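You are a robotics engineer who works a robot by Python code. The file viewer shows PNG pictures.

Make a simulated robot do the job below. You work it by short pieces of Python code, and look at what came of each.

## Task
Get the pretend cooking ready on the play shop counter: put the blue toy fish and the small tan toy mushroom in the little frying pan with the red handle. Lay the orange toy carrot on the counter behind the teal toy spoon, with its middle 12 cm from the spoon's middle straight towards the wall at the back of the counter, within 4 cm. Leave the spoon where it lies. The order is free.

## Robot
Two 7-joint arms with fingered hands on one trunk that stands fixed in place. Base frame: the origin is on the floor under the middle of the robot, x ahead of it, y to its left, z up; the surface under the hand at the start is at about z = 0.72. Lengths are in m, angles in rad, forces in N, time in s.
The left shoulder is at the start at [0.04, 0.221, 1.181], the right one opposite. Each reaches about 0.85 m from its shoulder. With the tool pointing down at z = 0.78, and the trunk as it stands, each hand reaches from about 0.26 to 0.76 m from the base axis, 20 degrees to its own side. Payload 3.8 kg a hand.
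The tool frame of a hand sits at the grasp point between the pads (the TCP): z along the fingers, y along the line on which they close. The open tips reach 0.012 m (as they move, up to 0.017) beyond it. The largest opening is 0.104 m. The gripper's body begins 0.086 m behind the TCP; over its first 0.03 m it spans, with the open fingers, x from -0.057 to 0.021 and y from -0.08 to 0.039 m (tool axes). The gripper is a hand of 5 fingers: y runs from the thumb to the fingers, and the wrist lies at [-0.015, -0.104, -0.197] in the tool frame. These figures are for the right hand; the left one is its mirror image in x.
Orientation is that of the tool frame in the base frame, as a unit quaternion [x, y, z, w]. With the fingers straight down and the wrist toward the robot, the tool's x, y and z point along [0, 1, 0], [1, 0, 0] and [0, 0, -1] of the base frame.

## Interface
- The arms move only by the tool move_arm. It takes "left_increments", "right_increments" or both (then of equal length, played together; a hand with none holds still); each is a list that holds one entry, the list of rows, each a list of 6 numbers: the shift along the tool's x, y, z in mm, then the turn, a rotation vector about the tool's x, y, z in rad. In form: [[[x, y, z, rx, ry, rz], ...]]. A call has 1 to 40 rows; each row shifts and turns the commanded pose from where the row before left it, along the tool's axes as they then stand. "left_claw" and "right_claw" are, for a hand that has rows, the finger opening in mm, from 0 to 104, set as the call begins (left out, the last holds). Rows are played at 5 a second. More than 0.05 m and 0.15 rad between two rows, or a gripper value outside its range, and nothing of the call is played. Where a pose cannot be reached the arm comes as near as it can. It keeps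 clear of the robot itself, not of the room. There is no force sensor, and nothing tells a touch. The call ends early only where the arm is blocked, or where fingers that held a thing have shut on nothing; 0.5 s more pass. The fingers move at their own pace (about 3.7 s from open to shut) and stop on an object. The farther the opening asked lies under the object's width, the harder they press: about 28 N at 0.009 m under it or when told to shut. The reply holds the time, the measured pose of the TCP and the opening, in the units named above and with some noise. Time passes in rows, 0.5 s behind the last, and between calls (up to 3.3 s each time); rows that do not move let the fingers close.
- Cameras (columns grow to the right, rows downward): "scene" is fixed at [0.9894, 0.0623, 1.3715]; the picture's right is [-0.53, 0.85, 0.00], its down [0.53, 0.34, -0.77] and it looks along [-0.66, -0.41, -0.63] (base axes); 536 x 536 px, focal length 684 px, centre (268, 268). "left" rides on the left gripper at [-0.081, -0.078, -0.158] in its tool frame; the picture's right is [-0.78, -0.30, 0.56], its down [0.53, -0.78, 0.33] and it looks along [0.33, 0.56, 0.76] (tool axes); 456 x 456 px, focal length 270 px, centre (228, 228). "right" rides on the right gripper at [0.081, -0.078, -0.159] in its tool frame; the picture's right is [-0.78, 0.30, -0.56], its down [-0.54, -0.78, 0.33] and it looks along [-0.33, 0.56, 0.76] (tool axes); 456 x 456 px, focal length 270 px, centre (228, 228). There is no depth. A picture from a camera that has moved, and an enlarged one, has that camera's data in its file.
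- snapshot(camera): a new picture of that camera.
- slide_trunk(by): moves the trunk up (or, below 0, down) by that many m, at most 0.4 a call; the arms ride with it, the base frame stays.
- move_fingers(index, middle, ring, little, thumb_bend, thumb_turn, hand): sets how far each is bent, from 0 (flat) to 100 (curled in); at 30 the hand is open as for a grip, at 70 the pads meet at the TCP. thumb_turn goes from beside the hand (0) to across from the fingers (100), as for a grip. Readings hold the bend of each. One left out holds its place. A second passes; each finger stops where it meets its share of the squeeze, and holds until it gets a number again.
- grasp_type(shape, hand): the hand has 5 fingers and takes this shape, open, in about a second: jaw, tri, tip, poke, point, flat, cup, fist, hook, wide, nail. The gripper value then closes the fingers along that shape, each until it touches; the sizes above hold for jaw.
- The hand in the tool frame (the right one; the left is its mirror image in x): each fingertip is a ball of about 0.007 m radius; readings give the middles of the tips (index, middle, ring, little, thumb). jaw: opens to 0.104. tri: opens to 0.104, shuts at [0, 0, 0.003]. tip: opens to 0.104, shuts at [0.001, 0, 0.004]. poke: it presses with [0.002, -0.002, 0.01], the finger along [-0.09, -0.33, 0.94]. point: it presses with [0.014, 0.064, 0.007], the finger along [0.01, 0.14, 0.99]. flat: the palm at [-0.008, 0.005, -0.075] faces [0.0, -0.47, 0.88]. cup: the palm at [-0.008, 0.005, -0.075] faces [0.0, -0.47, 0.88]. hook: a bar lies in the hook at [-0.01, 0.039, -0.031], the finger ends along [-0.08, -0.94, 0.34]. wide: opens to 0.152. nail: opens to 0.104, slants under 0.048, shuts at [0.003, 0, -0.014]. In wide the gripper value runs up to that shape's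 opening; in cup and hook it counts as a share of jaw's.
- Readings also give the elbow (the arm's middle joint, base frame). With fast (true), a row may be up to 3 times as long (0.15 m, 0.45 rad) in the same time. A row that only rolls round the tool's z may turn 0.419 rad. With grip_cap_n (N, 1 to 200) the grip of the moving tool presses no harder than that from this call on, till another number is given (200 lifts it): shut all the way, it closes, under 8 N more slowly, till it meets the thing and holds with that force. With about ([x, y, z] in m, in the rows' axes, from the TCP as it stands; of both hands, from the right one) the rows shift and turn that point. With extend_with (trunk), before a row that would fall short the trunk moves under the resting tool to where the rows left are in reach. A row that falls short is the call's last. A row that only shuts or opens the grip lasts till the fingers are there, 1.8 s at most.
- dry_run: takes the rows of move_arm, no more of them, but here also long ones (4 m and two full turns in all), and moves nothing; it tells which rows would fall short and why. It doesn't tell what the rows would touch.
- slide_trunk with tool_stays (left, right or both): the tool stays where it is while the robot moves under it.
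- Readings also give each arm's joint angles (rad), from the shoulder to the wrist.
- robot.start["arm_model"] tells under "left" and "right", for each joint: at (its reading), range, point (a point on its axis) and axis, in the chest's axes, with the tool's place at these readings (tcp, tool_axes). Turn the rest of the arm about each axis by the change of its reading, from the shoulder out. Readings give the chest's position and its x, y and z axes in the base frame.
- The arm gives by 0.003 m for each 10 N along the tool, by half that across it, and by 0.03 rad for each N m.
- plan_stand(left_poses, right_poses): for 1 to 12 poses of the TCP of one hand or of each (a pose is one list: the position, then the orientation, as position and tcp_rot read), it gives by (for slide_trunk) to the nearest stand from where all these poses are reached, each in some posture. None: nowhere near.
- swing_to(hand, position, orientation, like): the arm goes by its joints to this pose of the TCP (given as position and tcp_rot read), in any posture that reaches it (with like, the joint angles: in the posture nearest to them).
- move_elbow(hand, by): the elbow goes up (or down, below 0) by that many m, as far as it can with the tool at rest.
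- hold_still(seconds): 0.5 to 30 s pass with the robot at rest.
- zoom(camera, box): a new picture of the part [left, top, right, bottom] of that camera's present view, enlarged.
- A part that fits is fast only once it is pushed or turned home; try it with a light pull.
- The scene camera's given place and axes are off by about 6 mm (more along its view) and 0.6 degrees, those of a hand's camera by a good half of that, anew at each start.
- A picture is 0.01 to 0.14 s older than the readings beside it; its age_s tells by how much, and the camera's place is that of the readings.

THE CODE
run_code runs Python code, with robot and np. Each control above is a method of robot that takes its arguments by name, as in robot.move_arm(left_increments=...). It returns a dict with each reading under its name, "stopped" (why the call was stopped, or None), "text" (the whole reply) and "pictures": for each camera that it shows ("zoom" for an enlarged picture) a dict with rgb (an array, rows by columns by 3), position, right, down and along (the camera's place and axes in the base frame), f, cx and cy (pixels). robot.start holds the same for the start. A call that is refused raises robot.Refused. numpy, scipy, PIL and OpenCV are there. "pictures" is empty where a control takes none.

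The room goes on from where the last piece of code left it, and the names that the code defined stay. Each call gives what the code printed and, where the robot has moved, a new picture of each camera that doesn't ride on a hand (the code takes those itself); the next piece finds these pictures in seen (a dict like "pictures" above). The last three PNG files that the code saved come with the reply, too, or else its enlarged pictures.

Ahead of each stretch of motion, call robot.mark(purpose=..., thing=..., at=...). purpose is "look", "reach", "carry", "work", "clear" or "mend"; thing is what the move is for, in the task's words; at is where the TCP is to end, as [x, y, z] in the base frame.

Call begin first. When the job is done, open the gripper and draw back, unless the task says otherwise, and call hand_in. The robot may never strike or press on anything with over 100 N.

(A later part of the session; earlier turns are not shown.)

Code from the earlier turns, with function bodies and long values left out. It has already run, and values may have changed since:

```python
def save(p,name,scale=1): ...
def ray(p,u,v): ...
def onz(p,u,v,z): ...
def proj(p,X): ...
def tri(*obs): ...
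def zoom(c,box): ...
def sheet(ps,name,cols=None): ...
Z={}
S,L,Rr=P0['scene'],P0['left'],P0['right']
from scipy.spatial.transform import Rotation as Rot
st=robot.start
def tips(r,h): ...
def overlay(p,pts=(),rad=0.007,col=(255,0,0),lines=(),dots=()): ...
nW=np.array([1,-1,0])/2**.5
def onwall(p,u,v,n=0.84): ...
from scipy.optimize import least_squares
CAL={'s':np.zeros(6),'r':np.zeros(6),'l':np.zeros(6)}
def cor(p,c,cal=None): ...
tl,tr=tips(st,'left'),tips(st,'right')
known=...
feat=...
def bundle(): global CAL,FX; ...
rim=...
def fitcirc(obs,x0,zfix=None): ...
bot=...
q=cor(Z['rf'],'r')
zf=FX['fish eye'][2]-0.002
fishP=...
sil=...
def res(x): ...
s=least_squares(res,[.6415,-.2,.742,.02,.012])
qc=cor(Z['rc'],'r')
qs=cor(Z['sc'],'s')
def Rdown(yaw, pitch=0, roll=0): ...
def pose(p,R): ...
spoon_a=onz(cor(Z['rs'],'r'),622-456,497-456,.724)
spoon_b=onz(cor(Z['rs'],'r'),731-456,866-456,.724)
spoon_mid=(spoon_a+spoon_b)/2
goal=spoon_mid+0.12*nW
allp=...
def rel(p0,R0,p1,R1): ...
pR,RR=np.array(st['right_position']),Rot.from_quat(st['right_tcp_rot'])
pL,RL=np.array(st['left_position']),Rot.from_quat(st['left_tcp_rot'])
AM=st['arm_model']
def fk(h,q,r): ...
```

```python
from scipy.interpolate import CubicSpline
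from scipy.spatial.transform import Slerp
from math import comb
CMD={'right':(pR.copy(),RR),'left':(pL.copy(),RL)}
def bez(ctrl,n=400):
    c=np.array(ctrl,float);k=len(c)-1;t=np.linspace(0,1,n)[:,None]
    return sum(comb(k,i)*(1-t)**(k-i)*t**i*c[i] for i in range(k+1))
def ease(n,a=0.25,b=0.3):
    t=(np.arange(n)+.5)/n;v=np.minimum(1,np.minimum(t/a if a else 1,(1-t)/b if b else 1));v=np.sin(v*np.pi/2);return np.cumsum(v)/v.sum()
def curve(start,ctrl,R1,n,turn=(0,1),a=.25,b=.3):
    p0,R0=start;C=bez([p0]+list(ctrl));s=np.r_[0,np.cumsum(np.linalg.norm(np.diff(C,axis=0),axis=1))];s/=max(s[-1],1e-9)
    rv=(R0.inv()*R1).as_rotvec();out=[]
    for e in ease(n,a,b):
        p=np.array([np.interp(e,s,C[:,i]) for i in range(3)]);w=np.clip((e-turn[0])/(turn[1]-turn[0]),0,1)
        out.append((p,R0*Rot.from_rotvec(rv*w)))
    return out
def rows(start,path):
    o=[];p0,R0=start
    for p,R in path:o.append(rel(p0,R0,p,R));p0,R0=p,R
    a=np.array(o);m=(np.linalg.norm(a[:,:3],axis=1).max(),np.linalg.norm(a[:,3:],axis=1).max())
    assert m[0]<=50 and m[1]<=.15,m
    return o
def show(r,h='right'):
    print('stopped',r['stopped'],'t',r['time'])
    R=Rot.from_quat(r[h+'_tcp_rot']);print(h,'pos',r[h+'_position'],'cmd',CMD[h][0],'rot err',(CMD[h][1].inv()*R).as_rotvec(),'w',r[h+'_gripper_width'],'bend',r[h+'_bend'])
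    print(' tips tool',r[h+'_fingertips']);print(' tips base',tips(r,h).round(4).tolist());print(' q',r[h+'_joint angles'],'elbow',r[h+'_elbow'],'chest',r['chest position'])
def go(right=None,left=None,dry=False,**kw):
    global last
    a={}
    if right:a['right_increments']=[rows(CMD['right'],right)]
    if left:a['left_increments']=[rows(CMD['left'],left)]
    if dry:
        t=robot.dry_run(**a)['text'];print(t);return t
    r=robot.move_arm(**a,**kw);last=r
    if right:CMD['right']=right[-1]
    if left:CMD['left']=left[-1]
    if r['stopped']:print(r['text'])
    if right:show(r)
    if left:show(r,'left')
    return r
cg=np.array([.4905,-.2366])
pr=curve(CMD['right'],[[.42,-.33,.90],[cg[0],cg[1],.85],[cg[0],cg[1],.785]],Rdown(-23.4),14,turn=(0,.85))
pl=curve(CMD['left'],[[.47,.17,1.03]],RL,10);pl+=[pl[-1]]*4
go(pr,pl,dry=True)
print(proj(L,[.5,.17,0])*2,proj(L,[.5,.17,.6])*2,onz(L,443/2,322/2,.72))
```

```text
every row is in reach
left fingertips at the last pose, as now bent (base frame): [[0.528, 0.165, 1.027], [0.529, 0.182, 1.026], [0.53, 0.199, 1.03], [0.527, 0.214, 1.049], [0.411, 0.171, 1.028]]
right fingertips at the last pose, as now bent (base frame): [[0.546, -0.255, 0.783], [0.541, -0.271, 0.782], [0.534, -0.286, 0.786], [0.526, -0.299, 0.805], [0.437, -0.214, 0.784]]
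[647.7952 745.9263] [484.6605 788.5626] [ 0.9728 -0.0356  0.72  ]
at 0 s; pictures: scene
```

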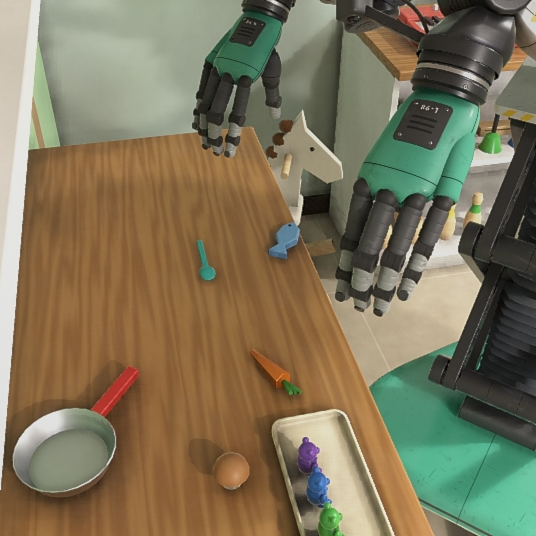

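```python
robot.mark(purpose='reach',thing='orange toy carrot',at=[float(cg[0]),float(cg[1]),.737])
r=robot.grasp_type(shape='tri',hand='right');show(r)
r=go(pr,pl,right_claw=48)
H1=robot.snapshot(camera='right')['pictures']['right'];save(H1,'h.png',2)
def zat(c,X,half):
    p=robot.snapshot(camera=c)['pictures'][c];u,v=proj(cor(p,c[0]),X);n=p['rgb'].shape[0]
    u=np.clip(u,half,n-half);v=np.clip(v,half,n-half);u=int(u);v=int(v)
    return zoom(c,[u-half,v-half,u+half,v+half])
Z['rc1']=zat('right',[.49,-.24,.732],70)
Z['sc1']=zat('scene',[.49,-.24,.77],70)
D=[[.4963,-.223,.7419],[.488,-.2189,.7369],[.5061,-.2269,.7363],FX['carrot tip'],FX['carrot leaf']]
sheet([overlay(cor(Z['rc1'],'r'),tips(r,'right'),dots=D),overlay(cor(Z['sc1'],'s'),tips(r,'right'),dots=D)],'a.png')
```

```text
stopped None t 0.9
right pos [0.3173, -0.3828, 0.9455] cmd [ 0.3173 -0.3828  0.9454] rot err [0. 0. 0.] w 0.1019 bend [31.0, 30.0, 92.0, 92.0, 30.0, 97.0]
 tips tool [[0.0069, 0.0583, 0.0027], [-0.0088, 0.0595, 0.004], [-0.0258, -0.0075, -0.0499], [-0.0369, -0.0087, -0.0554], [0.0002, -0.0591, 0.0026]]
 tips base [[0.3756, -0.3759, 0.9427], [0.3768, -0.3916, 0.9414], [0.3099, -0.4087, 0.9954], [0.3087, -0.4198, 1.0009], [0.2582, -0.3826, 0.943]]
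 q [-0.576, 0.654, 0.876, 2.51, 1.016, -1.426, 0.133] elbow [-0.0816, -0.4178, 0.9975] chest [-0.0004, -0.0001, 1.1856]
stopped None t 4.2
right pos [0.4912, -0.2376, 0.7854] cmd [ 0.4905 -0.2366  0.785 ] rot err [ 0.0055 -0.0011  0.0002] w 0.0482 bend [51.0, 52.0, 95.0, 96.0, 50.0, 100.0]
 tips tool [[0.0087, 0.0311, 0.0036], [-0.0081, 0.032, 0.0035], [-0.0253, -0.0071, -0.0561], [-0.0373, -0.0078, -0.062], [-0.0003, -0.0317, 0.002]]
 tips base [[0.5232, -0.242, 0.7816], [0.5173, -0.2577, 0.7817], [0.4749, -0.2581, 0.8416], [0.4696, -0.2688, 0.8475], [0.462, -0.2253, 0.7836]]
 q [0.283, 0.613, -0.468, 1.932, 0.101, -1.41, 0.991] elbow [0.111, -0.3764, 0.9406] chest [-0.0003, 0.0001, 1.1856]
stopped None t 4.2
left pos [0.4709, 0.1697, 1.0285] cmd [0.47 0.17 1.03] rot err [0. 0. 0.] w 0.1038 bend [30.0, 30.0, 30.0, 30.0, 30.0, 97.0]
 tips tool [[-0.0062, 0.058, 0.0029], [0.0111, 0.0586, 0.0042], [0.0275, 0.06, -0.0004], [0.0427, 0.0573, -0.0189], [-0.0006, -0.059, 0.0019]]
 tips base [[0.5289, 0.1635, 1.0256], [0.5295, 0.1808, 1.0243], [0.5309, 0.1972, 1.0289], [0.5282, 0.2124, 1.0474], [0.4119, 0.1691, 1.0266]]
 q [0.873, 0.744, -0.536, 2.218, 0.721, -1.822, 0.819] elbow [0.214, 0.4077, 1.0364] chest [-0.0003, 0.0001, 1.1856]
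a.png [(456, 456), (536, 536)]
at 4 s; pictures: scene, h.png, a.png
```

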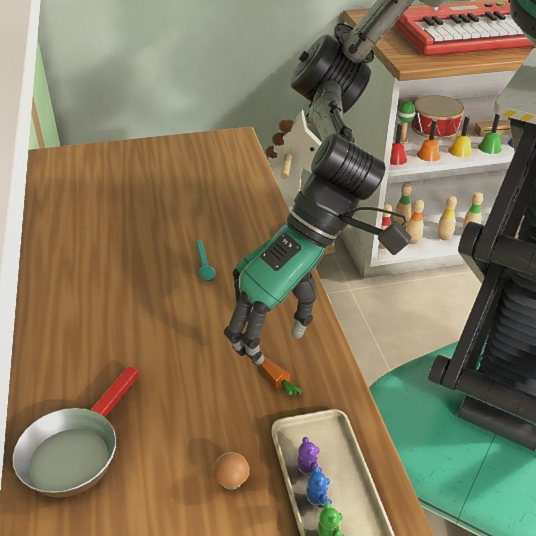

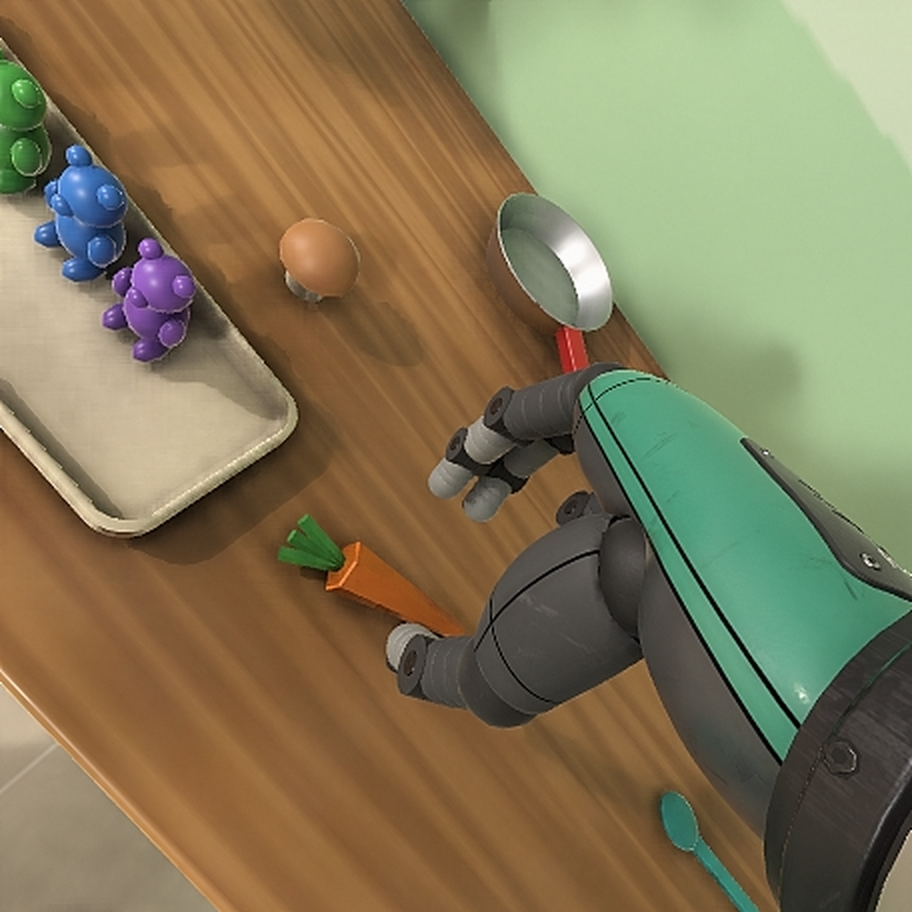

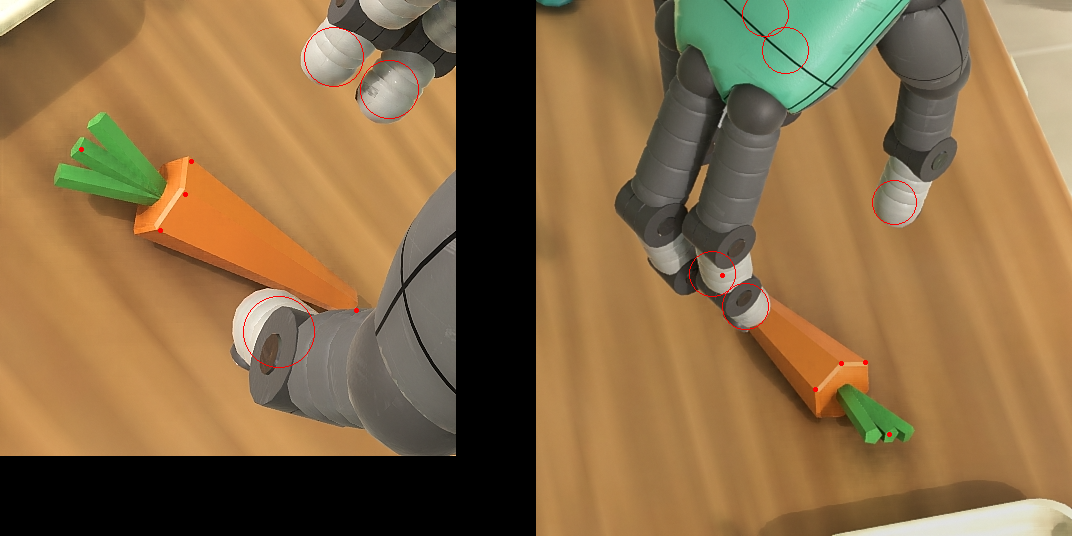

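```python
feat['c ridge']=[(Z['sc'],'s',857-536,280),(Z['rc'],'r',639-456,145),(Z['rc1'],'r',184,190)]
feat['c near']=[(Z['sc'],'s',901-536,279),(Z['rc'],'r',603-456,166),(Z['rc1'],'r',158,229)]
feat['c far']=[(Z['sc'],'s',811-536,327),(Z['rc'],'r',671-456,144),(Z['rc1'],'r',190,157)]
feat['c low']=[(Z['sc'],'s',904-536,329),(Z['rc'],'r',591-456,190),(Z['rc1'],'r',135,233)]
feat['carrot leaf'].append((Z['rc1'],'r',78,149))
feat['mush'].append((H1,'r',320/2,258/2))
feat['spoon bowl'].append((H1,'r',679/2,821/2))
feat['shadow fish']=[(Z['sf'],'s',101,321),(Z['rf'],'r',387,125)]
feat['shadow carrot']=[(Z['sc'],'s',608-536,106),(Z['rc'],'r',821-456,432)]
tr=tips(last,'right')
known+=[(Z['rc1'],'r',331,57,tr[0]),(Z['rc1'],'r',386,94,tr[1]),(Z['rc1'],'r',270,326,tr[4]),(Z['sc1'],'s',897-536,204,tr[4]),(Z['sc1'],'s',747-536,307,tr[0])]
bundle()
print('rim',fitcirc(rim,[.69,-.38,.745,.055]));print('bottom',fitcirc(bot,[.69,-.38,.725,.045]))
```

```text
{'s': array([-0.002 , -0.004 ,  0.0061, -0.0045,  0.007 , -0.0006]), 'r': array([ 0.0002, -0.0024, -0.0017, -0.0009,  0.0033,  0.0013]), 'l': array([-0.001 ,  0.0016,  0.0001, -0.0027, -0.0016, -0.0006])} rms 0.41786555173357776
fish eye [ 0.2176 -0.3784  0.7333]
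fish nose [ 0.2043 -0.3785  0.731 ]
fish tailA [ 0.2864 -0.3741  0.7317]
fish tailB [ 0.2796 -0.3471  0.7311]
spoon end [ 0.3159 -0.4837  0.7231]
spoon bowl [ 0.374  -0.4269  0.7228]
carrot tip [ 0.471  -0.2855  0.7234]
carrot leaf [ 0.5075 -0.1986  0.7327]
mush [ 0.6425 -0.1994  0.742 ]
handle end [ 0.5882 -0.3811  0.7432]
c ridge [ 0.497  -0.2228  0.7417]
c near [ 0.4884 -0.2187  0.7365]
c far [ 0.5069 -0.2268  0.7361]
c low [ 0.4888 -0.2176  0.7238]
shadow fish [ 0.2767 -0.3971  0.7193]
shadow carrot [ 0.4671 -0.2974  0.7194]
rim (array([ 0.718 , -0.3673,  0.7447,  0.0545]), np.float64(0.0008966273572003606))
bottom (array([ 0.7181, -0.3669,  0.7215,  0.0435]), np.float64(0.0010182744840929725))
at 4 s; pictures: none, as the robot has not moved
```

```python
cg=np.array([.4908,-.2368])
r=go(curve(CMD['right'],[[cg[0],cg[1],.7335]],Rdown(-23.4),4,a=.2,b=.5))
r=go([CMD['right']],right_claw=0,grip_cap_n=9)
Z['rc2']=zat('right',[.49,-.24,.732],70)
Z['sc2']=zat('scene',[.49,-.24,.74],50)
sheet([overlay(cor(Z['rc2'],'r'),dots=D),overlay(cor(Z['sc2'],'s'),dots=D)],'a.png')
```

```text
stopped None t 5.4
right pos [0.4906, -0.236, 0.7337] cmd [ 0.4908 -0.2368  0.7335] rot err [ 0.0055 -0.0011  0.0002] w 0.0482 bend [51.0, 52.0, 95.0, 96.0, 50.0, 100.0]
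 tips tool [[0.0087, 0.0311, 0.0036], [-0.0081, 0.032, 0.0035], [-0.0253, -0.0071, -0.0561], [-0.0373, -0.0078, -0.062], [-0.0003, -0.0317, 0.002]]
 tips base [[0.5226, -0.2404, 0.7299], [0.5167, -0.2561, 0.73], [0.4743, -0.2565, 0.7899], [0.469, -0.2672, 0.7958], [0.4614, -0.2237, 0.7319]]
 q [0.248, 0.576, -0.504, 1.815, 0.035, -1.281, 1.023] elbow [0.1016, -0.3657, 0.9359] chest [-0.0003, 0.0001, 1.1855]
stopped None t 7.9
right pos [0.4921, -0.236, 0.7356] cmd [ 0.4908 -0.2368  0.7335] rot err [ 0.0055 -0.0011  0.0002] w 0.0119 bend [67.0, 69.0, 99.0, 100.0, 62.0, 100.0]
 tips tool [[0.009, 0.0104, 0.0047], [-0.0096, 0.0095, 0.0033], [-0.0244, -0.0067, -0.0604], [-0.035, -0.008, -0.0669], [-0.0015, -0.0179, 0.0028]]
 tips base [[0.5052, -0.2319, 0.7308], [0.497, -0.2486, 0.7323], [0.4766, -0.2558, 0.7961], [0.4712, -0.265, 0.8026], [0.4751, -0.2303, 0.7329]]
 q [0.25, 0.576, -0.503, 1.817, 0.037, -1.283, 1.023] elbow [0.1016, -0.3657, 0.9359] chest [-0.0006, 0.0002, 1.1856]
a.png [(456, 456), (536, 536)]
at 8 s; pictures: scene, a.png
```

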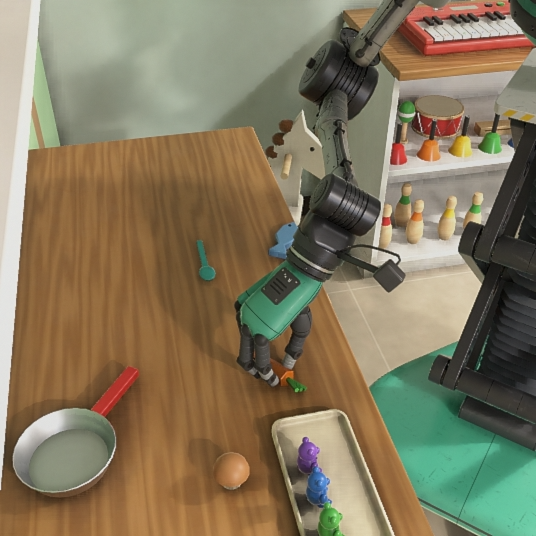

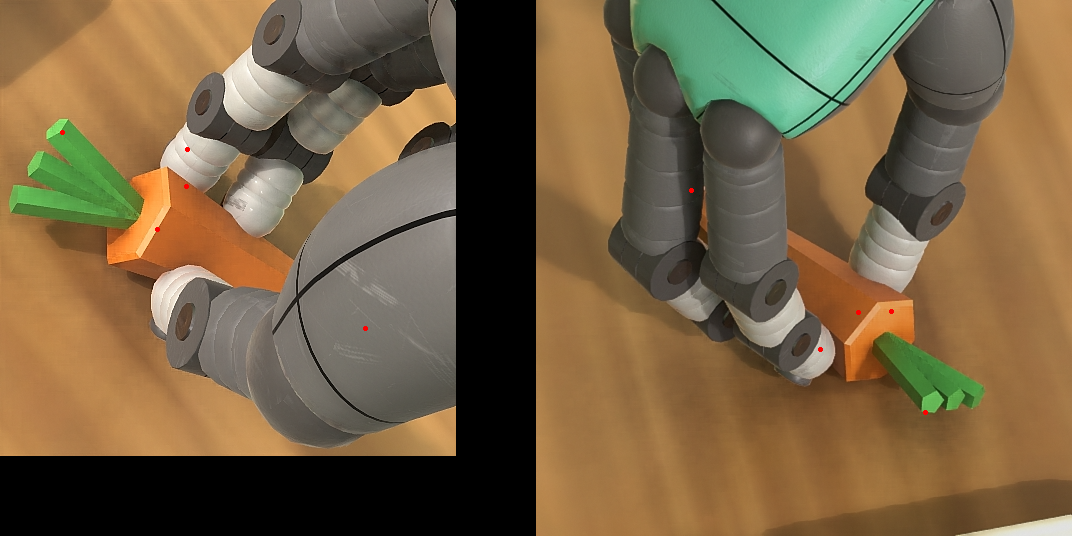

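```python
spoon_a=onz(cor(Z['rs'],'r'),622-456,497-456,.723);spoon_b=onz(cor(Z['rs'],'r'),731-456,866-456,.723)
spoon_mid=(spoon_a+spoon_b)/2;goal=spoon_mid+0.12*nW
Rg=Rdown(-45);g=goal-Rg.apply([-.005,-.004,0]);g[2]=.734;print(goal,g)
p0=CMD['right'][0]
path=curve(CMD['right'],[[p0[0],p0[1],.80],[p0[0],p0[1],.81],[g[0],g[1],.81],[g[0],g[1],.80],g],Rg,17,turn=(.1,.85),a=.3,b=.4)
t=go(path,dry=True)
if 'every row' in t:
    robot.mark(purpose='carry',thing='orange toy carrot',at=g.tolist())
    r=go(path)
    Z['rc3']=zat('right',g,70);Z['sc3']=zat('scene',g,45)
    sheet([overlay(cor(Z['rc3'],'r'),dots=[goal]),overlay(cor(Z['sc3'],'s'),dots=[goal])],'a.png')
```

```text
[ 0.436  -0.5354  0.723 ] [ 0.4423 -0.5347  0.734 ]
every row is in reach
right fingertips at the last pose, as now bent (base frame): [[0.456, -0.536, 0.731], [0.442, -0.548, 0.732], [0.42, -0.548, 0.796], [0.411, -0.555, 0.802], [0.429, -0.523, 0.732]]
time: 9.3
left_position: [0.4706, 0.1693, 1.0287]
left_tcp_rot: [0.707, 0.707, 0.0, 0.0]
left_gripper_width: 0.1038
left_shape: jaw
left_bend: [30.0, 30.0, 30.0, 30.0, 30.0, 97.0]
left_fingertips: [[-0.0062, 0.058, 0.0029], [0.0111, 0.0586, 0.0042], [0.0275, 0.06, -0.0004], [0.0427, 0.0573, -0.0189], [-0.0006, -0.059, 0.0019]]
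left_joint angles: [0.871, 0.744, -0.536, 2.218, 0.721, -1.822, 0.819]
left_elbow: [0.214, 0.4077, 1.0364]
right_position: [0.4828, -0.285, 0.7938]
right_tcp_rot: [0.853, 0.522, 0.001, -0.002]
right_gripper_width: 0.0
right_shape: tri
right_bend: [70.0, 71.0, 95.0, 96.0, 69.0, 100.0]
right_fingertips: [[0.0087, 0.0041, 0.0039], [-0.009, 0.0041, 0.0037], [-0.0246, -0.007, -0.0555], [-0.0374, -0.009, -0.0619], [-0.0011, -0.0092, 0.0027]]
right_joint angles: [0.211, 0.703, -0.365, 1.97, 0.162, -1.393, 1.011]
right_elbow: [0.091, -0.4049, 0.9608]
right joints allow a turn about the tool's z of: [3.142, -3.84]
trunk travel left (down, up): [-0.257, 0.199]
chest position: [-0.0007, -0.0004, 1.1858]
chest axes: [[0.9945, 0.0002, -0.1051], [-0.0001, 1.0, 0.0005], [0.1051, -0.0005, 0.9945]]
stopped in row 5 (right hand): the held thing left the tool; the commanded pose is now the measured one
stopped stopped in row 5 (right hand): the held thing left the tool; the commanded pose is now the measured one t 9.3
right pos [0.4828, -0.285, 0.7938] cmd [ 0.4423 -0.5347  0.734 ] rot err [ 0.0029  0.0034 -0.3129] w 0.0 bend [70.0, 71.0, 95.0, 96.0, 69.0, 100.0]
 tips tool [[0.0087, 0.0041, 0.0039], [-0.009, 0.0041, 0.0037], [-0.0246, -0.007, -0.0555], [-0.0374, -0.009, -0.0619], [-0.0011, -0.0092, 0.0027]]
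 tips base [[0.4904, -0.2791, 0.7899], [0.4824, -0.2949, 0.7901], [0.4654, -0.304, 0.8492], [0.4578, -0.3145, 0.8556], [0.4741, -0.2818, 0.7911]]
 q [0.211, 0.703, -0.365, 1.97, 0.162, -1.393, 1.011] elbow [0.091, -0.4049, 0.9608] chest [-0.0007, -0.0004, 1.1858]
a.png [(456, 456), (536, 536)]
at 9 s; pictures: scene, a.png
```

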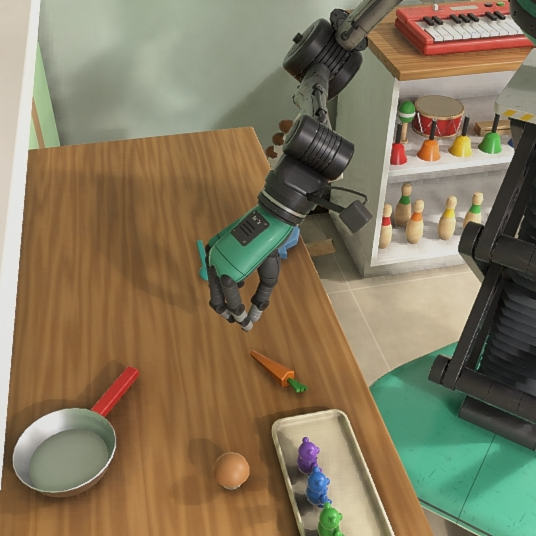

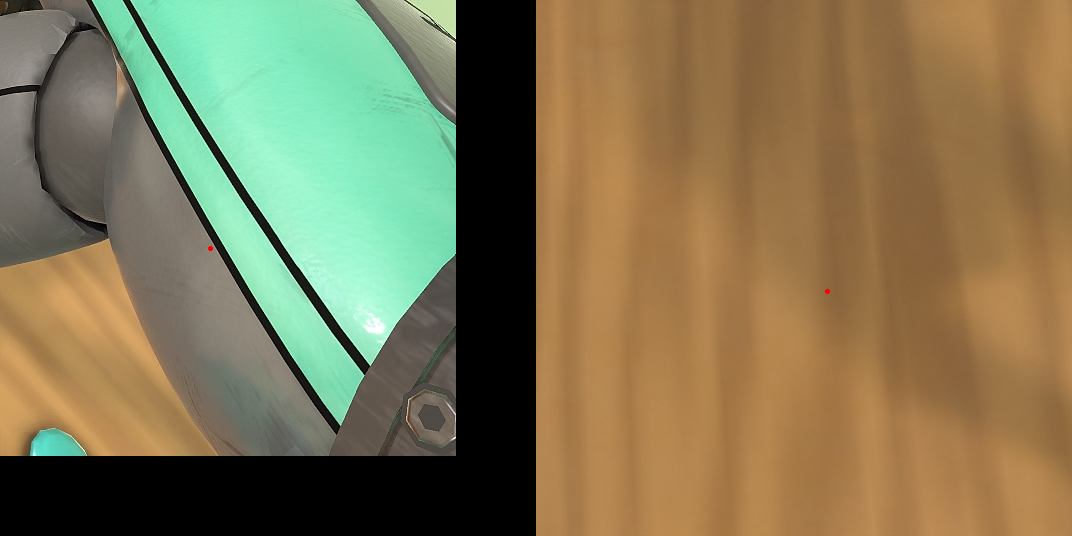

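```python
CMD['right']=(np.array(last['right_position']),Rot.from_quat(last['right_tcp_rot']))
Z['rc4']=zat('right',[.488,-.235,.732],62)
Z['sc4']=zat('scene',[.488,-.235,.73],38)
sheet([overlay(cor(Z['rc4'],'r'),dots=D),overlay(cor(Z['sc4'],'s'),dots=D)],'a.png')
save(Z['rc2'],'b.png',2);save(Z['sc2'],'c.png',2)
```

```text
a.png [(456, 456), (536, 536)]
at 9 s; pictures: a.png, b.png, c.png
```

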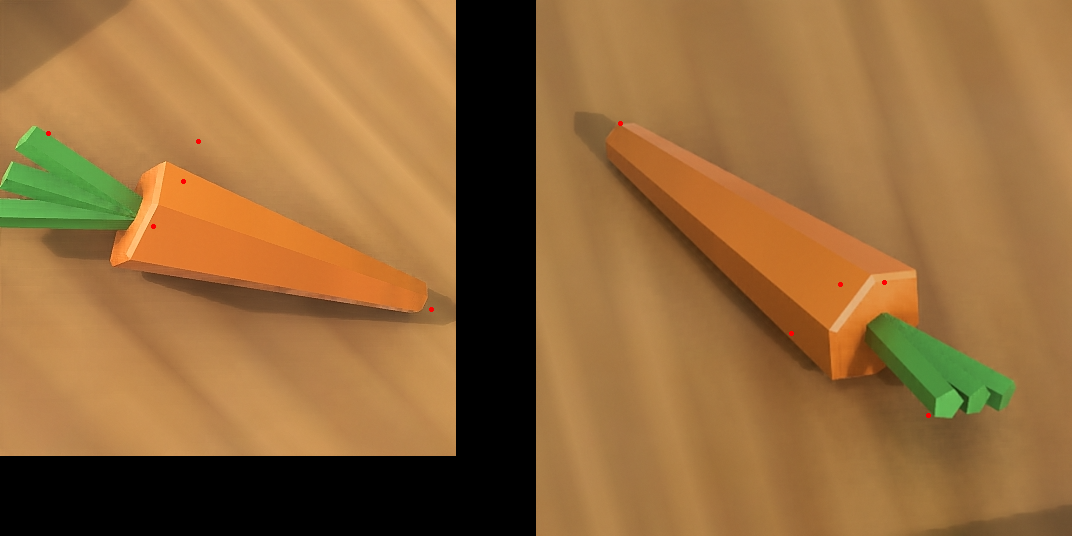

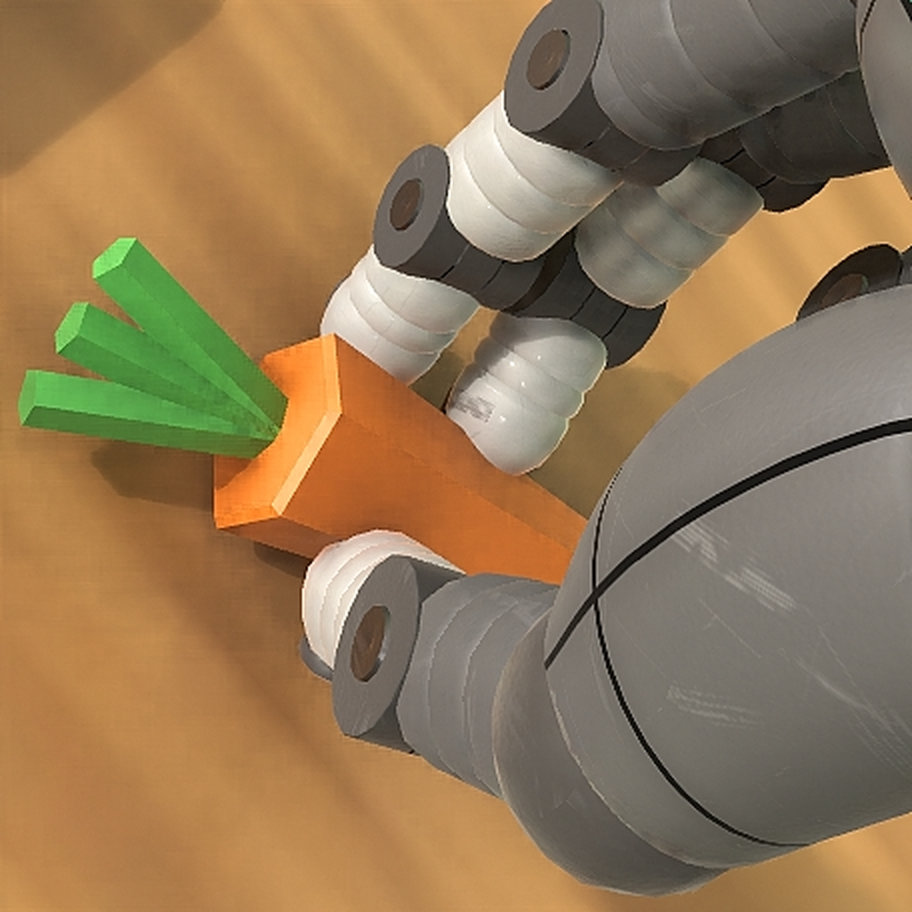

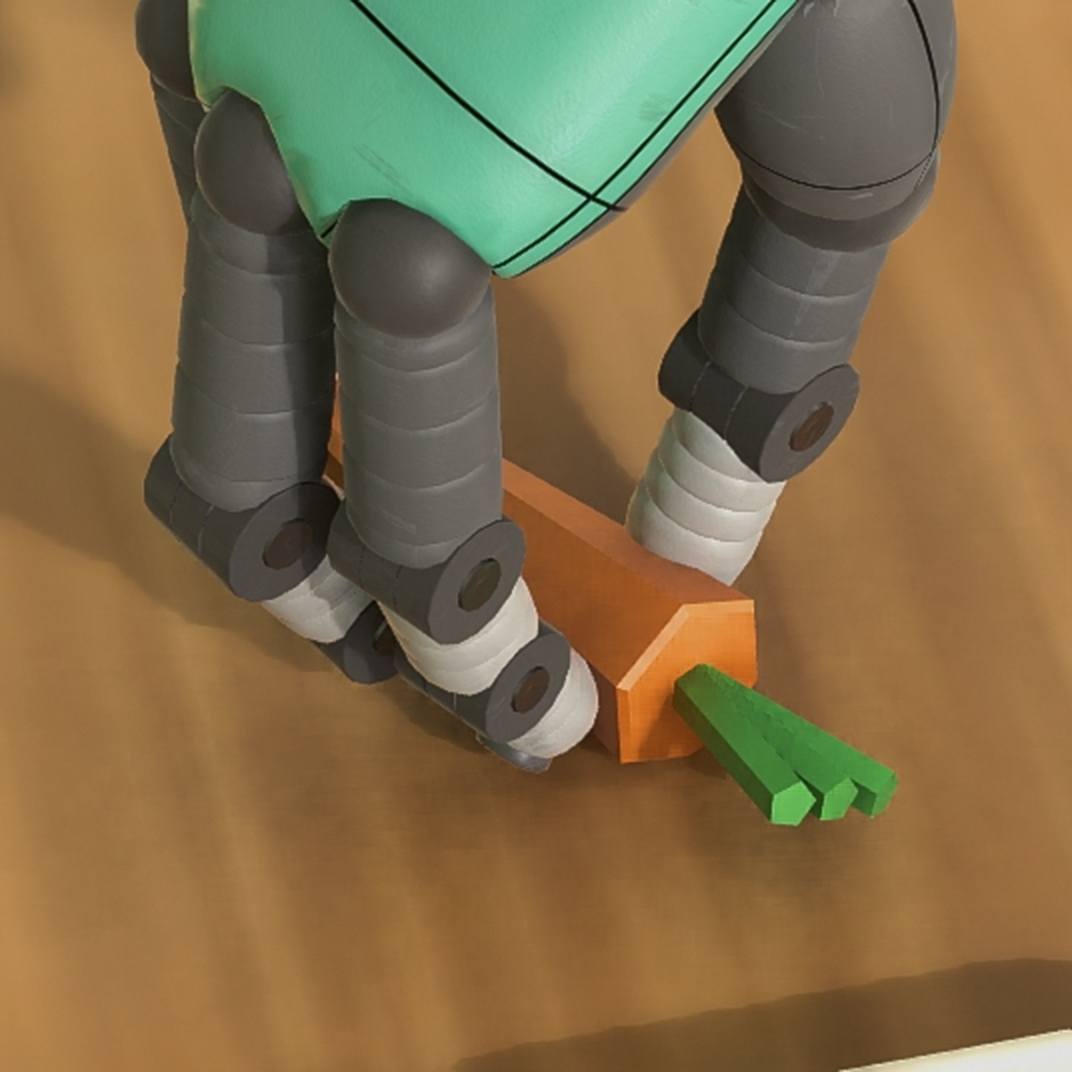

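```python
qr,qs=cor(Z['rc4'],'r'),cor(Z['sc4'],'s')
C={'ridge':tri((qr,158,203),(qs,873-536,274)),'near':tri((qr,130,260),(qs,916-536,270)),'far':tri((qr,166,162),(qs,829-536,329)),'low':tri((qr,111,264),(qs,919-536,327)),'tip':tri((qr,423,298),(qs,619-536,139)),'leaf':tri((qr,7,176),(qs,976-536,400))}
for k,v in C.items():print(k,v)
def onplane(p,u,v,P,n):
    o,d=ray(p,u,v);return o+d*((np.array(P)-o)@n)/(d@n)
xa=Rdown(-23.4).apply([1,0,0]);I=np.array([0.5052,-0.2319,0.7308])
q=cor(Z['sc2'],'s')
print('nail',onplane(q,545/2,770/2,I+xa*.004,xa),onplane(q,482/2,742/2,I+xa*.004,xa),'ball',onplane(q,555/2,708/2,I,xa),'dip',onplane(q,530/2,688/2,I+xa*.007,xa))
q2=cor(Z['rc2'],'r')
print('gripped ridge',tri((q2,342/2,402/2),(q,682/2,604/2)),tri((q2,281/2,517/2),(q,753/2,601/2)))
```

```text
ridge (array([ 0.4918, -0.2187,  0.7426]), [0.0004, 0.0004])
near (array([ 0.4817, -0.2156,  0.7359]), [0.0005, 0.0005])
far (array([ 0.5017, -0.2213,  0.7362]), [0.0006, 0.0006])
low (array([ 0.4827, -0.2141,  0.723 ]), [0.0004, 0.0004])
tip (array([ 0.4733, -0.2837,  0.7232]), [0.0001, 0.0001])
leaf (array([ 0.4988, -0.1934,  0.7322]), [0.0007, 0.0007])
nail [ 0.5081 -0.2288  0.725 ] [ 0.5162 -0.2323  0.7356] ball [ 0.5027 -0.2308  0.7292] dip [ 0.5134 -0.2278  0.7447]
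gripped ridge (array([ 0.4926, -0.2196,  0.7431]), [0.0008, 0.0008]) (array([ 0.4821, -0.2164,  0.7358]), [0.0006, 0.0006])
at 9 s; pictures: none, as the robot has not moved
```

```python
Rc=Rdown(-15.8);cgp=np.array([.4887,-.2303,0]);c0=cgp-Rc.apply([.003,0,0])
robot.mark(purpose='mend',thing='orange toy carrot',at=[float(c0[0]),float(c0[1]),.72])
r=robot.grasp_type(shape='nail',hand='right');show(r)
r=go(curve(CMD['right'],[[c0[0],c0[1],.79],[c0[0],c0[1],.752]],Rc,9,turn=(0,.8)),right_claw=34)
Z['rc5']=zat('right',[.488,-.235,.75],70);Z['sc5']=zat('scene',[.488,-.235,.755],45)
D=[v[0] for v in C.values()]
sheet([overlay(cor(Z['rc5'],'r'),tips(r,'right')[[0,4]],dots=D),overlay(cor(Z['sc5'],'s'),tips(r,'right')[[0,4]],dots=D)],'a.png')
r=robot.snapshot(camera='right');print(r.keys())
if 'right_position' in r: show(r)
```

```text
stopped None t 10.2
right pos [0.4833, -0.2845, 0.7936] cmd [ 0.4828 -0.285   0.7938] rot err [-0.0007 -0.0027  0.    ] w 0.0927 bend [32.0, 92.0, 95.0, 96.0, 33.0, 97.0]
 tips tool [[0.0007, 0.0576, 0.0034], [-0.008, -0.0049, -0.0461], [-0.0246, -0.007, -0.0555], [-0.0374, -0.009, -0.0619], [0.0001, -0.0566, 0.0025]]
 tips base [[0.5349, -0.3101, 0.7901], [0.4753, -0.2895, 0.8397], [0.4659, -0.3033, 0.8491], [0.4583, -0.3138, 0.8555], [0.4329, -0.2586, 0.7912]]
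 q [0.213, 0.702, -0.367, 1.97, 0.162, -1.395, 1.011] elbow [0.091, -0.4049, 0.9608] chest [-0.0004, 0.0001, 1.1858]
stopped None t 12.5
right pos [0.487, -0.2327, 0.7505] cmd [ 0.4879 -0.2332  0.752 ] rot err [-0.     -0.      0.0036] w 0.0341 bend [68.0, 93.0, 95.0, 96.0, 49.0, 100.0]
 tips tool [[0.0018, 0.0243, -0.0135], [-0.0087, -0.0032, -0.0464], [-0.0246, -0.007, -0.0555], [-0.0356, -0.008, -0.0621], [0.0013, -0.0244, -0.0152]]
 tips base [[0.5109, -0.2377, 0.764], [0.4815, -0.2402, 0.7969], [0.4735, -0.2544, 0.806], [0.4695, -0.2647, 0.8126], [0.4639, -0.2247, 0.7657]]
 q [0.236, 0.634, -0.49, 1.881, 0.119, -1.241, 0.918] elbow [0.0973, -0.3827, 0.9447] chest [-0.0004, 0.0001, 1.1858]
a.png [(456, 456), (536, 536)]
dict_keys(['stopped', 'text', 'taken', 'pictures'])
at 13 s; pictures: scene, a.png
```

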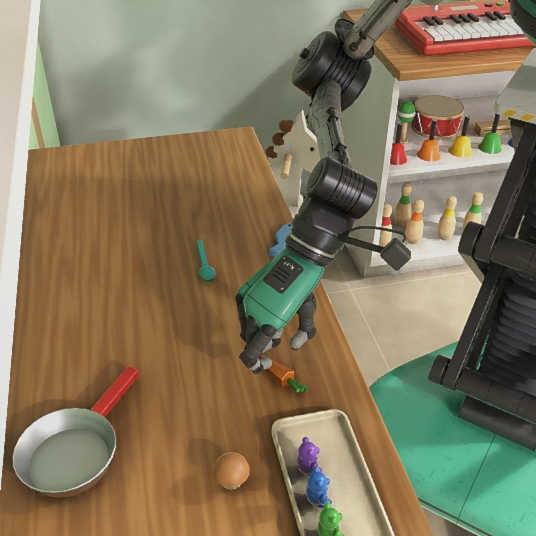

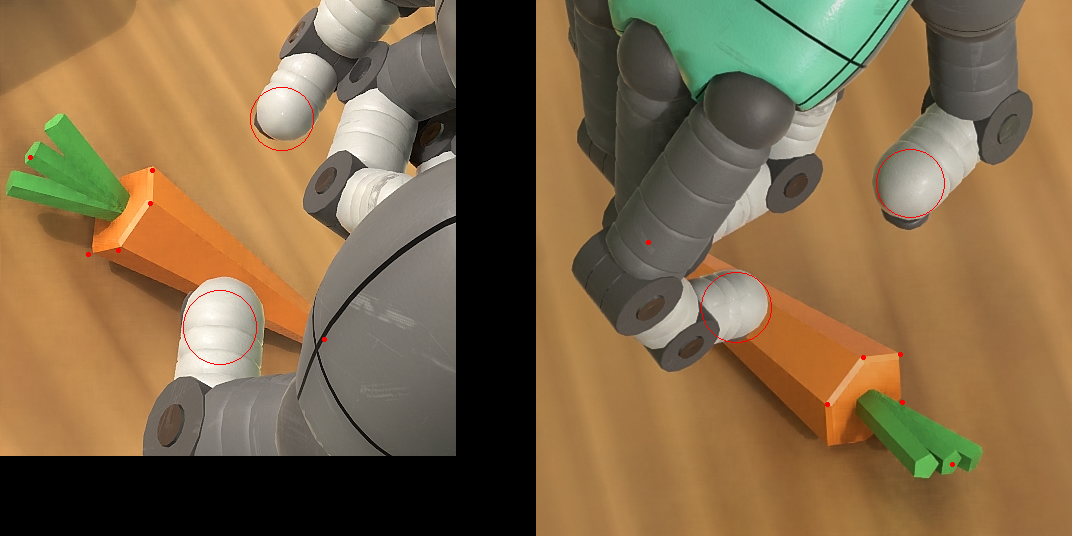

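```python
c0=cgp-Rc.apply([.0015,0,0])
r=go(curve(CMD['right'],[[c0[0],c0[1],.7155]],Rc,4,a=.1,b=.6))
r=go([CMD['right']],right_claw=0,grip_cap_n=8)
Z['rc6']=zat('right',[.488,-.23,.73],60);Z['sc6']=zat('scene',[.488,-.23,.735],38)
sheet([overlay(cor(Z['rc6'],'r'),dots=D),overlay(cor(Z['sc6'],'s'),dots=D)],'a.png')
```

```text
stopped None t 13.8
right pos [0.488, -0.2318, 0.7151] cmd [ 0.4883 -0.2317  0.7155] rot err [-0.     -0.      0.0036] w 0.034 bend [68.0, 93.0, 95.0, 96.0, 50.0, 100.0]
 tips tool [[0.0018, 0.0246, -0.0148], [-0.0094, -0.0044, -0.0466], [-0.0246, -0.007, -0.0555], [-0.0356, -0.008, -0.0621], [0.0013, -0.0244, -0.0152]]
 tips base [[0.5121, -0.2369, 0.7299], [0.4812, -0.2396, 0.7617], [0.4745, -0.2535, 0.7706], [0.4705, -0.2638, 0.7772], [0.4649, -0.2238, 0.7303]]
 q [0.22, 0.599, -0.517, 1.785, 0.068, -1.15, 0.935] elbow [0.0958, -0.3744, 0.9375] chest [-0.0004, 0.0001, 1.1858]
stopped None t 15.5
right pos [0.488, -0.2317, 0.7151] cmd [ 0.4883 -0.2317  0.7155] rot err [-0.     -0.      0.0036] w 0.0129 bend [74.0, 97.0, 99.0, 100.0, 50.0, 100.0]
 tips tool [[0.0033, 0.0125, -0.0141], [-0.0084, -0.0027, -0.0528], [-0.0246, -0.0065, -0.0612], [-0.0363, -0.0069, -0.0672], [0.0022, -0.0159, -0.0149]]
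 tips base [[0.5009, -0.232, 0.7292], [0.4831, -0.239, 0.7679], [0.475, -0.2536, 0.7763], [0.4714, -0.2647, 0.7823], [0.4733, -0.2252, 0.73]]
 q [0.22, 0.599, -0.517, 1.784, 0.068, -1.148, 0.935] elbow [0.0918, -0.372, 0.9344] chest [-0.0005, 0.0002, 1.1858]
a.png [(456, 456), (536, 536)]
at 15 s; pictures: scene, a.png
```

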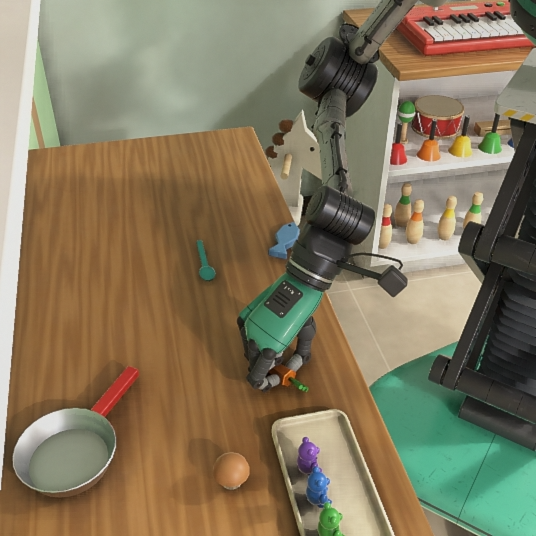

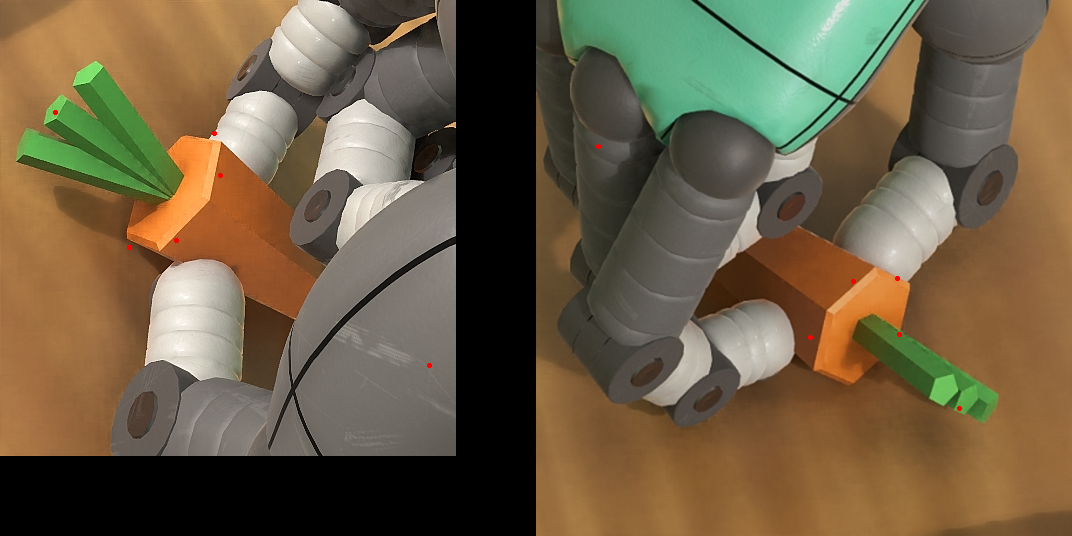

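```python
g=goal-Rg.apply([-.004,-.002,0]);g[2]=.7165
robot.mark(purpose='carry',thing='orange toy carrot',at=g.tolist())
p0=CMD['right'][0]
r=go([(p0+[0,0,dz],Rc) for dz in [.006,.014,.022,.030]])
Z['rc7']=zat('right',[.488,-.23,.76],60);Z['sc7']=zat('scene',[.488,-.24,.755],45)
sheet([Z['rc7'],Z['sc7']],'a.png')
```

```text
stopped None t 16.7
right pos [0.4892, -0.2313, 0.7437] cmd [ 0.4883 -0.2317  0.7455] rot err [-0.0012  0.0016  0.0052] w 0.0125 bend [74.0, 100.0, 100.0, 100.0, 50.0, 100.0]
 tips tool [[0.0033, 0.0125, -0.0141], [-0.0082, -0.0034, -0.0591], [-0.0264, -0.0048, -0.0661], [-0.0374, -0.006, -0.0694], [0.0033, -0.0158, -0.0156]]
 tips base [[0.5021, -0.2316, 0.7578], [0.4836, -0.2383, 0.8028], [0.4772, -0.2554, 0.8098], [0.473, -0.2657, 0.813], [0.4749, -0.2238, 0.7593]]
 q [0.239, 0.634, -0.504, 1.864, 0.112, -1.225, 0.929] elbow [0.0988, -0.3833, 0.9434] chest [-0.0002, 0.0, 1.1854]
a.png [(456, 456), (536, 536)]
at 17 s; pictures: scene, a.png
```

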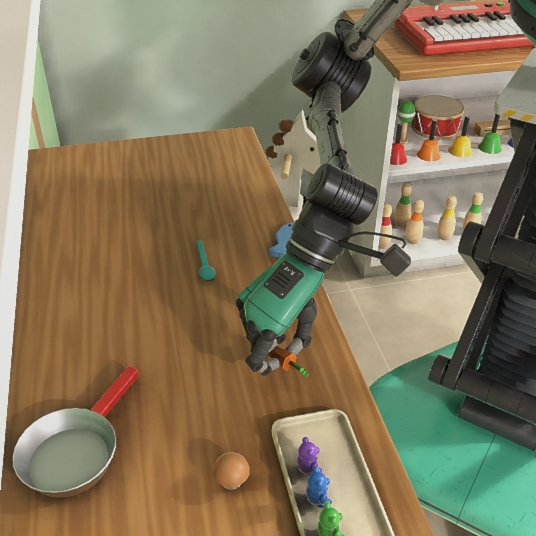

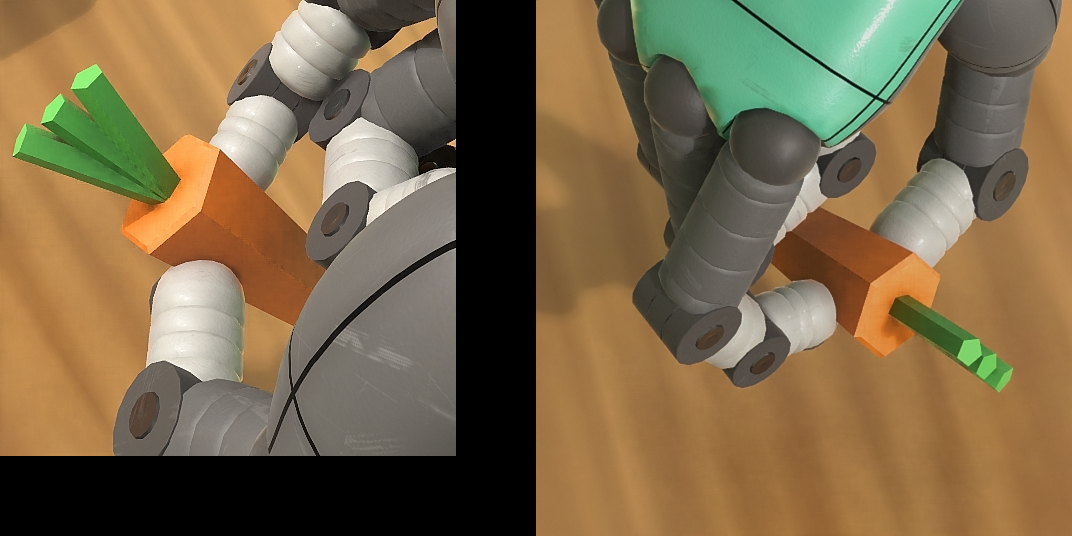

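```python
p0=CMD['right'][0]
path=curve(CMD['right'],[[p0[0]-.005,p0[1]-.04,.76],[g[0],g[1],.765],[g[0],g[1],.755],g],Rg,14,turn=(.05,.85),a=.25,b=.45)
r=go(path)
Z['rc8']=zat('right',np.array(r['right_position'])+[0,0,.014],60);Z['sc8']=zat('scene',np.array(r['right_position'])+[0,0,.014],40)
sheet([overlay(cor(Z['rc8'],'r'),dots=[goal]),overlay(cor(Z['sc8'],'s'),dots=[goal])],'a.png')
```

```text
stopped None t 20.0
right pos [0.439, -0.5347, 0.7161] cmd [ 0.4402 -0.534   0.7165] rot err [-0.0014 -0.0071 -0.0031] w 0.0125 bend [74.0, 100.0, 100.0, 100.0, 50.0, 100.0]
 tips tool [[0.0033, 0.0125, -0.0141], [-0.0082, -0.0034, -0.0591], [-0.0264, -0.0048, -0.0661], [-0.0374, -0.006, -0.0694], [0.0033, -0.0158, -0.0156]]
 tips base [[0.4502, -0.5411, 0.7302], [0.431, -0.5378, 0.7753], [0.4173, -0.5496, 0.7824], [0.4087, -0.5566, 0.7858], [0.4302, -0.5211, 0.7317]]
 q [-0.068, 0.915, -0.04, 1.56, 0.351, -0.958, 1.033] elbow [0.0382, -0.4546, 0.9999] chest [-0.0005, 0.0, 1.1859]
a.png [(456, 456), (536, 536)]
at 20 s; pictures: scene, a.png
```

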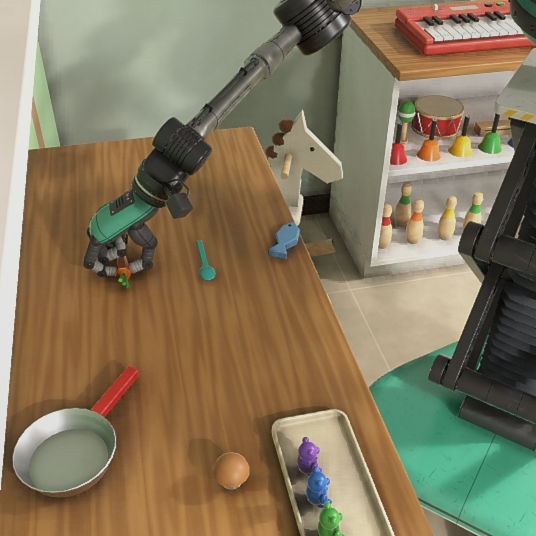

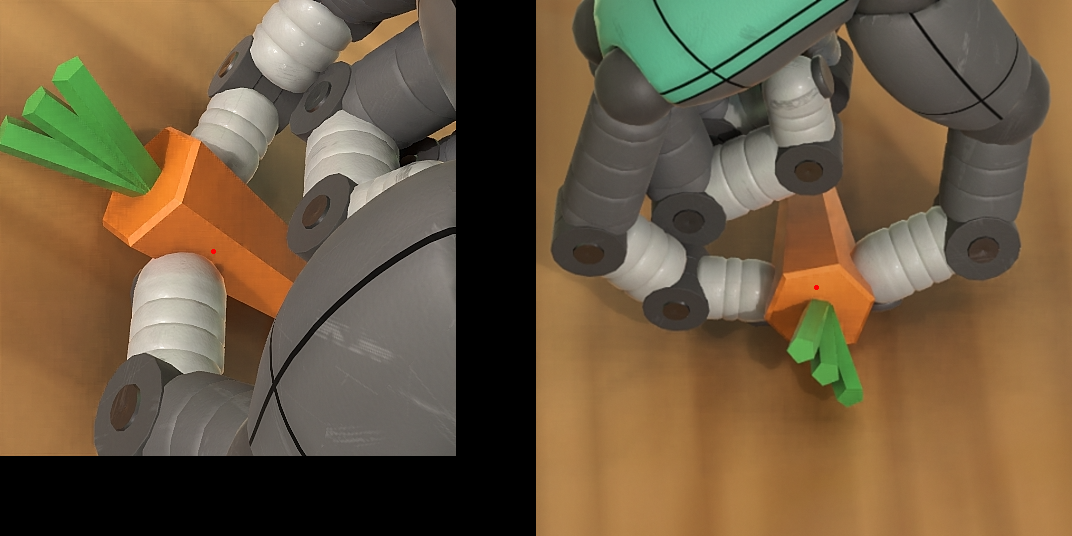

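```python
q=cor(Z['rf'],'r')
fishP=np.array([onz(q,u,v,.7315) for u,v in [(160,425),(248,349),(299,232),(276,127),(340,50),(217,31),(232,122),(140,213),(115,336)]])
fa=(fishP[4]+fishP[5])/2-fishP[0];fL=np.linalg.norm(fa);fa/=fL;fyaw=np.degrees(np.arctan2(fa[1],fa[0]))-90
fgp=fishP[0]+fa*.034;Rf=Rdown(fyaw);f0=fgp-Rf.apply([.0025,0,0]);print(fishP,fL,fyaw,f0)
p0=CMD['right'][0]
up=[(p0+[0,0,dz],Rg) for dz in [.008,.024,.044]]
path=curve(up[-1],[p0+[0,0,.065],[f0[0]+.03,f0[1]-.025,.78],[f0[0],f0[1],.75]],Rf,11,turn=(.05,.9),a=.15,b=.4)
t=go(up+path,dry=True)
if 'every row' in t:
    robot.mark(purpose='clear',thing='orange toy carrot',at=up[-1][0].tolist())
    r=go([CMD['right']]+up,right_claw=45) if False else go([CMD['right']],right_claw=45)
    Z['sc9']=zat('scene',p0+[0,0,.014],40);save(Z['sc9'],'a.png')
```

```text
[[ 0.2038 -0.3785  0.7315]
 [ 0.222  -0.3886  0.7315]
 [ 0.2471 -0.3868  0.7315]
 [ 0.2658 -0.3697  0.7315]
 [ 0.2872 -0.3748  0.7315]
 [ 0.2801 -0.3456  0.7315]
 [ 0.2632 -0.3597  0.7315]
 [ 0.2394 -0.3515  0.7315]
 [ 0.2163 -0.3602  0.7315]] 0.08188735609701783 -77.10574652498916 [ 0.2345 -0.3715  0.7315]
every row is in reach
right fingertips at the last pose, as now bent (base frame): [[0.24, -0.384, 0.764], [0.226, -0.37, 0.809], [0.208, -0.372, 0.816], [0.197, -0.374, 0.82], [0.234, -0.356, 0.765]]
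stopped None t 21.7
right pos [0.4394, -0.5343, 0.7165] cmd [ 0.4402 -0.534   0.7165] rot err [-0.0008  0.0018 -0.0005] w 0.0443 bend [61.0, 93.0, 96.0, 96.0, 40.0, 100.0]
 tips tool [[0.0013, 0.0305, -0.0137], [-0.0077, -0.0038, -0.047], [-0.0251, -0.0074, -0.058], [-0.0362, -0.0075, -0.062], [0.0014, -0.0294, -0.0144]]
 tips base [[0.4619, -0.5549, 0.7302], [0.4312, -0.5371, 0.7635], [0.4163, -0.5469, 0.7744], [0.4084, -0.5547, 0.7784], [0.4196, -0.5125, 0.7309]]
 q [-0.075, 0.916, -0.033, 1.562, 0.354, -0.951, 1.033] elbow [0.0363, -0.4514, 1.0004] chest [-0.0004, 0.0, 1.1859]
at 22 s; pictures: scene, a.png
```

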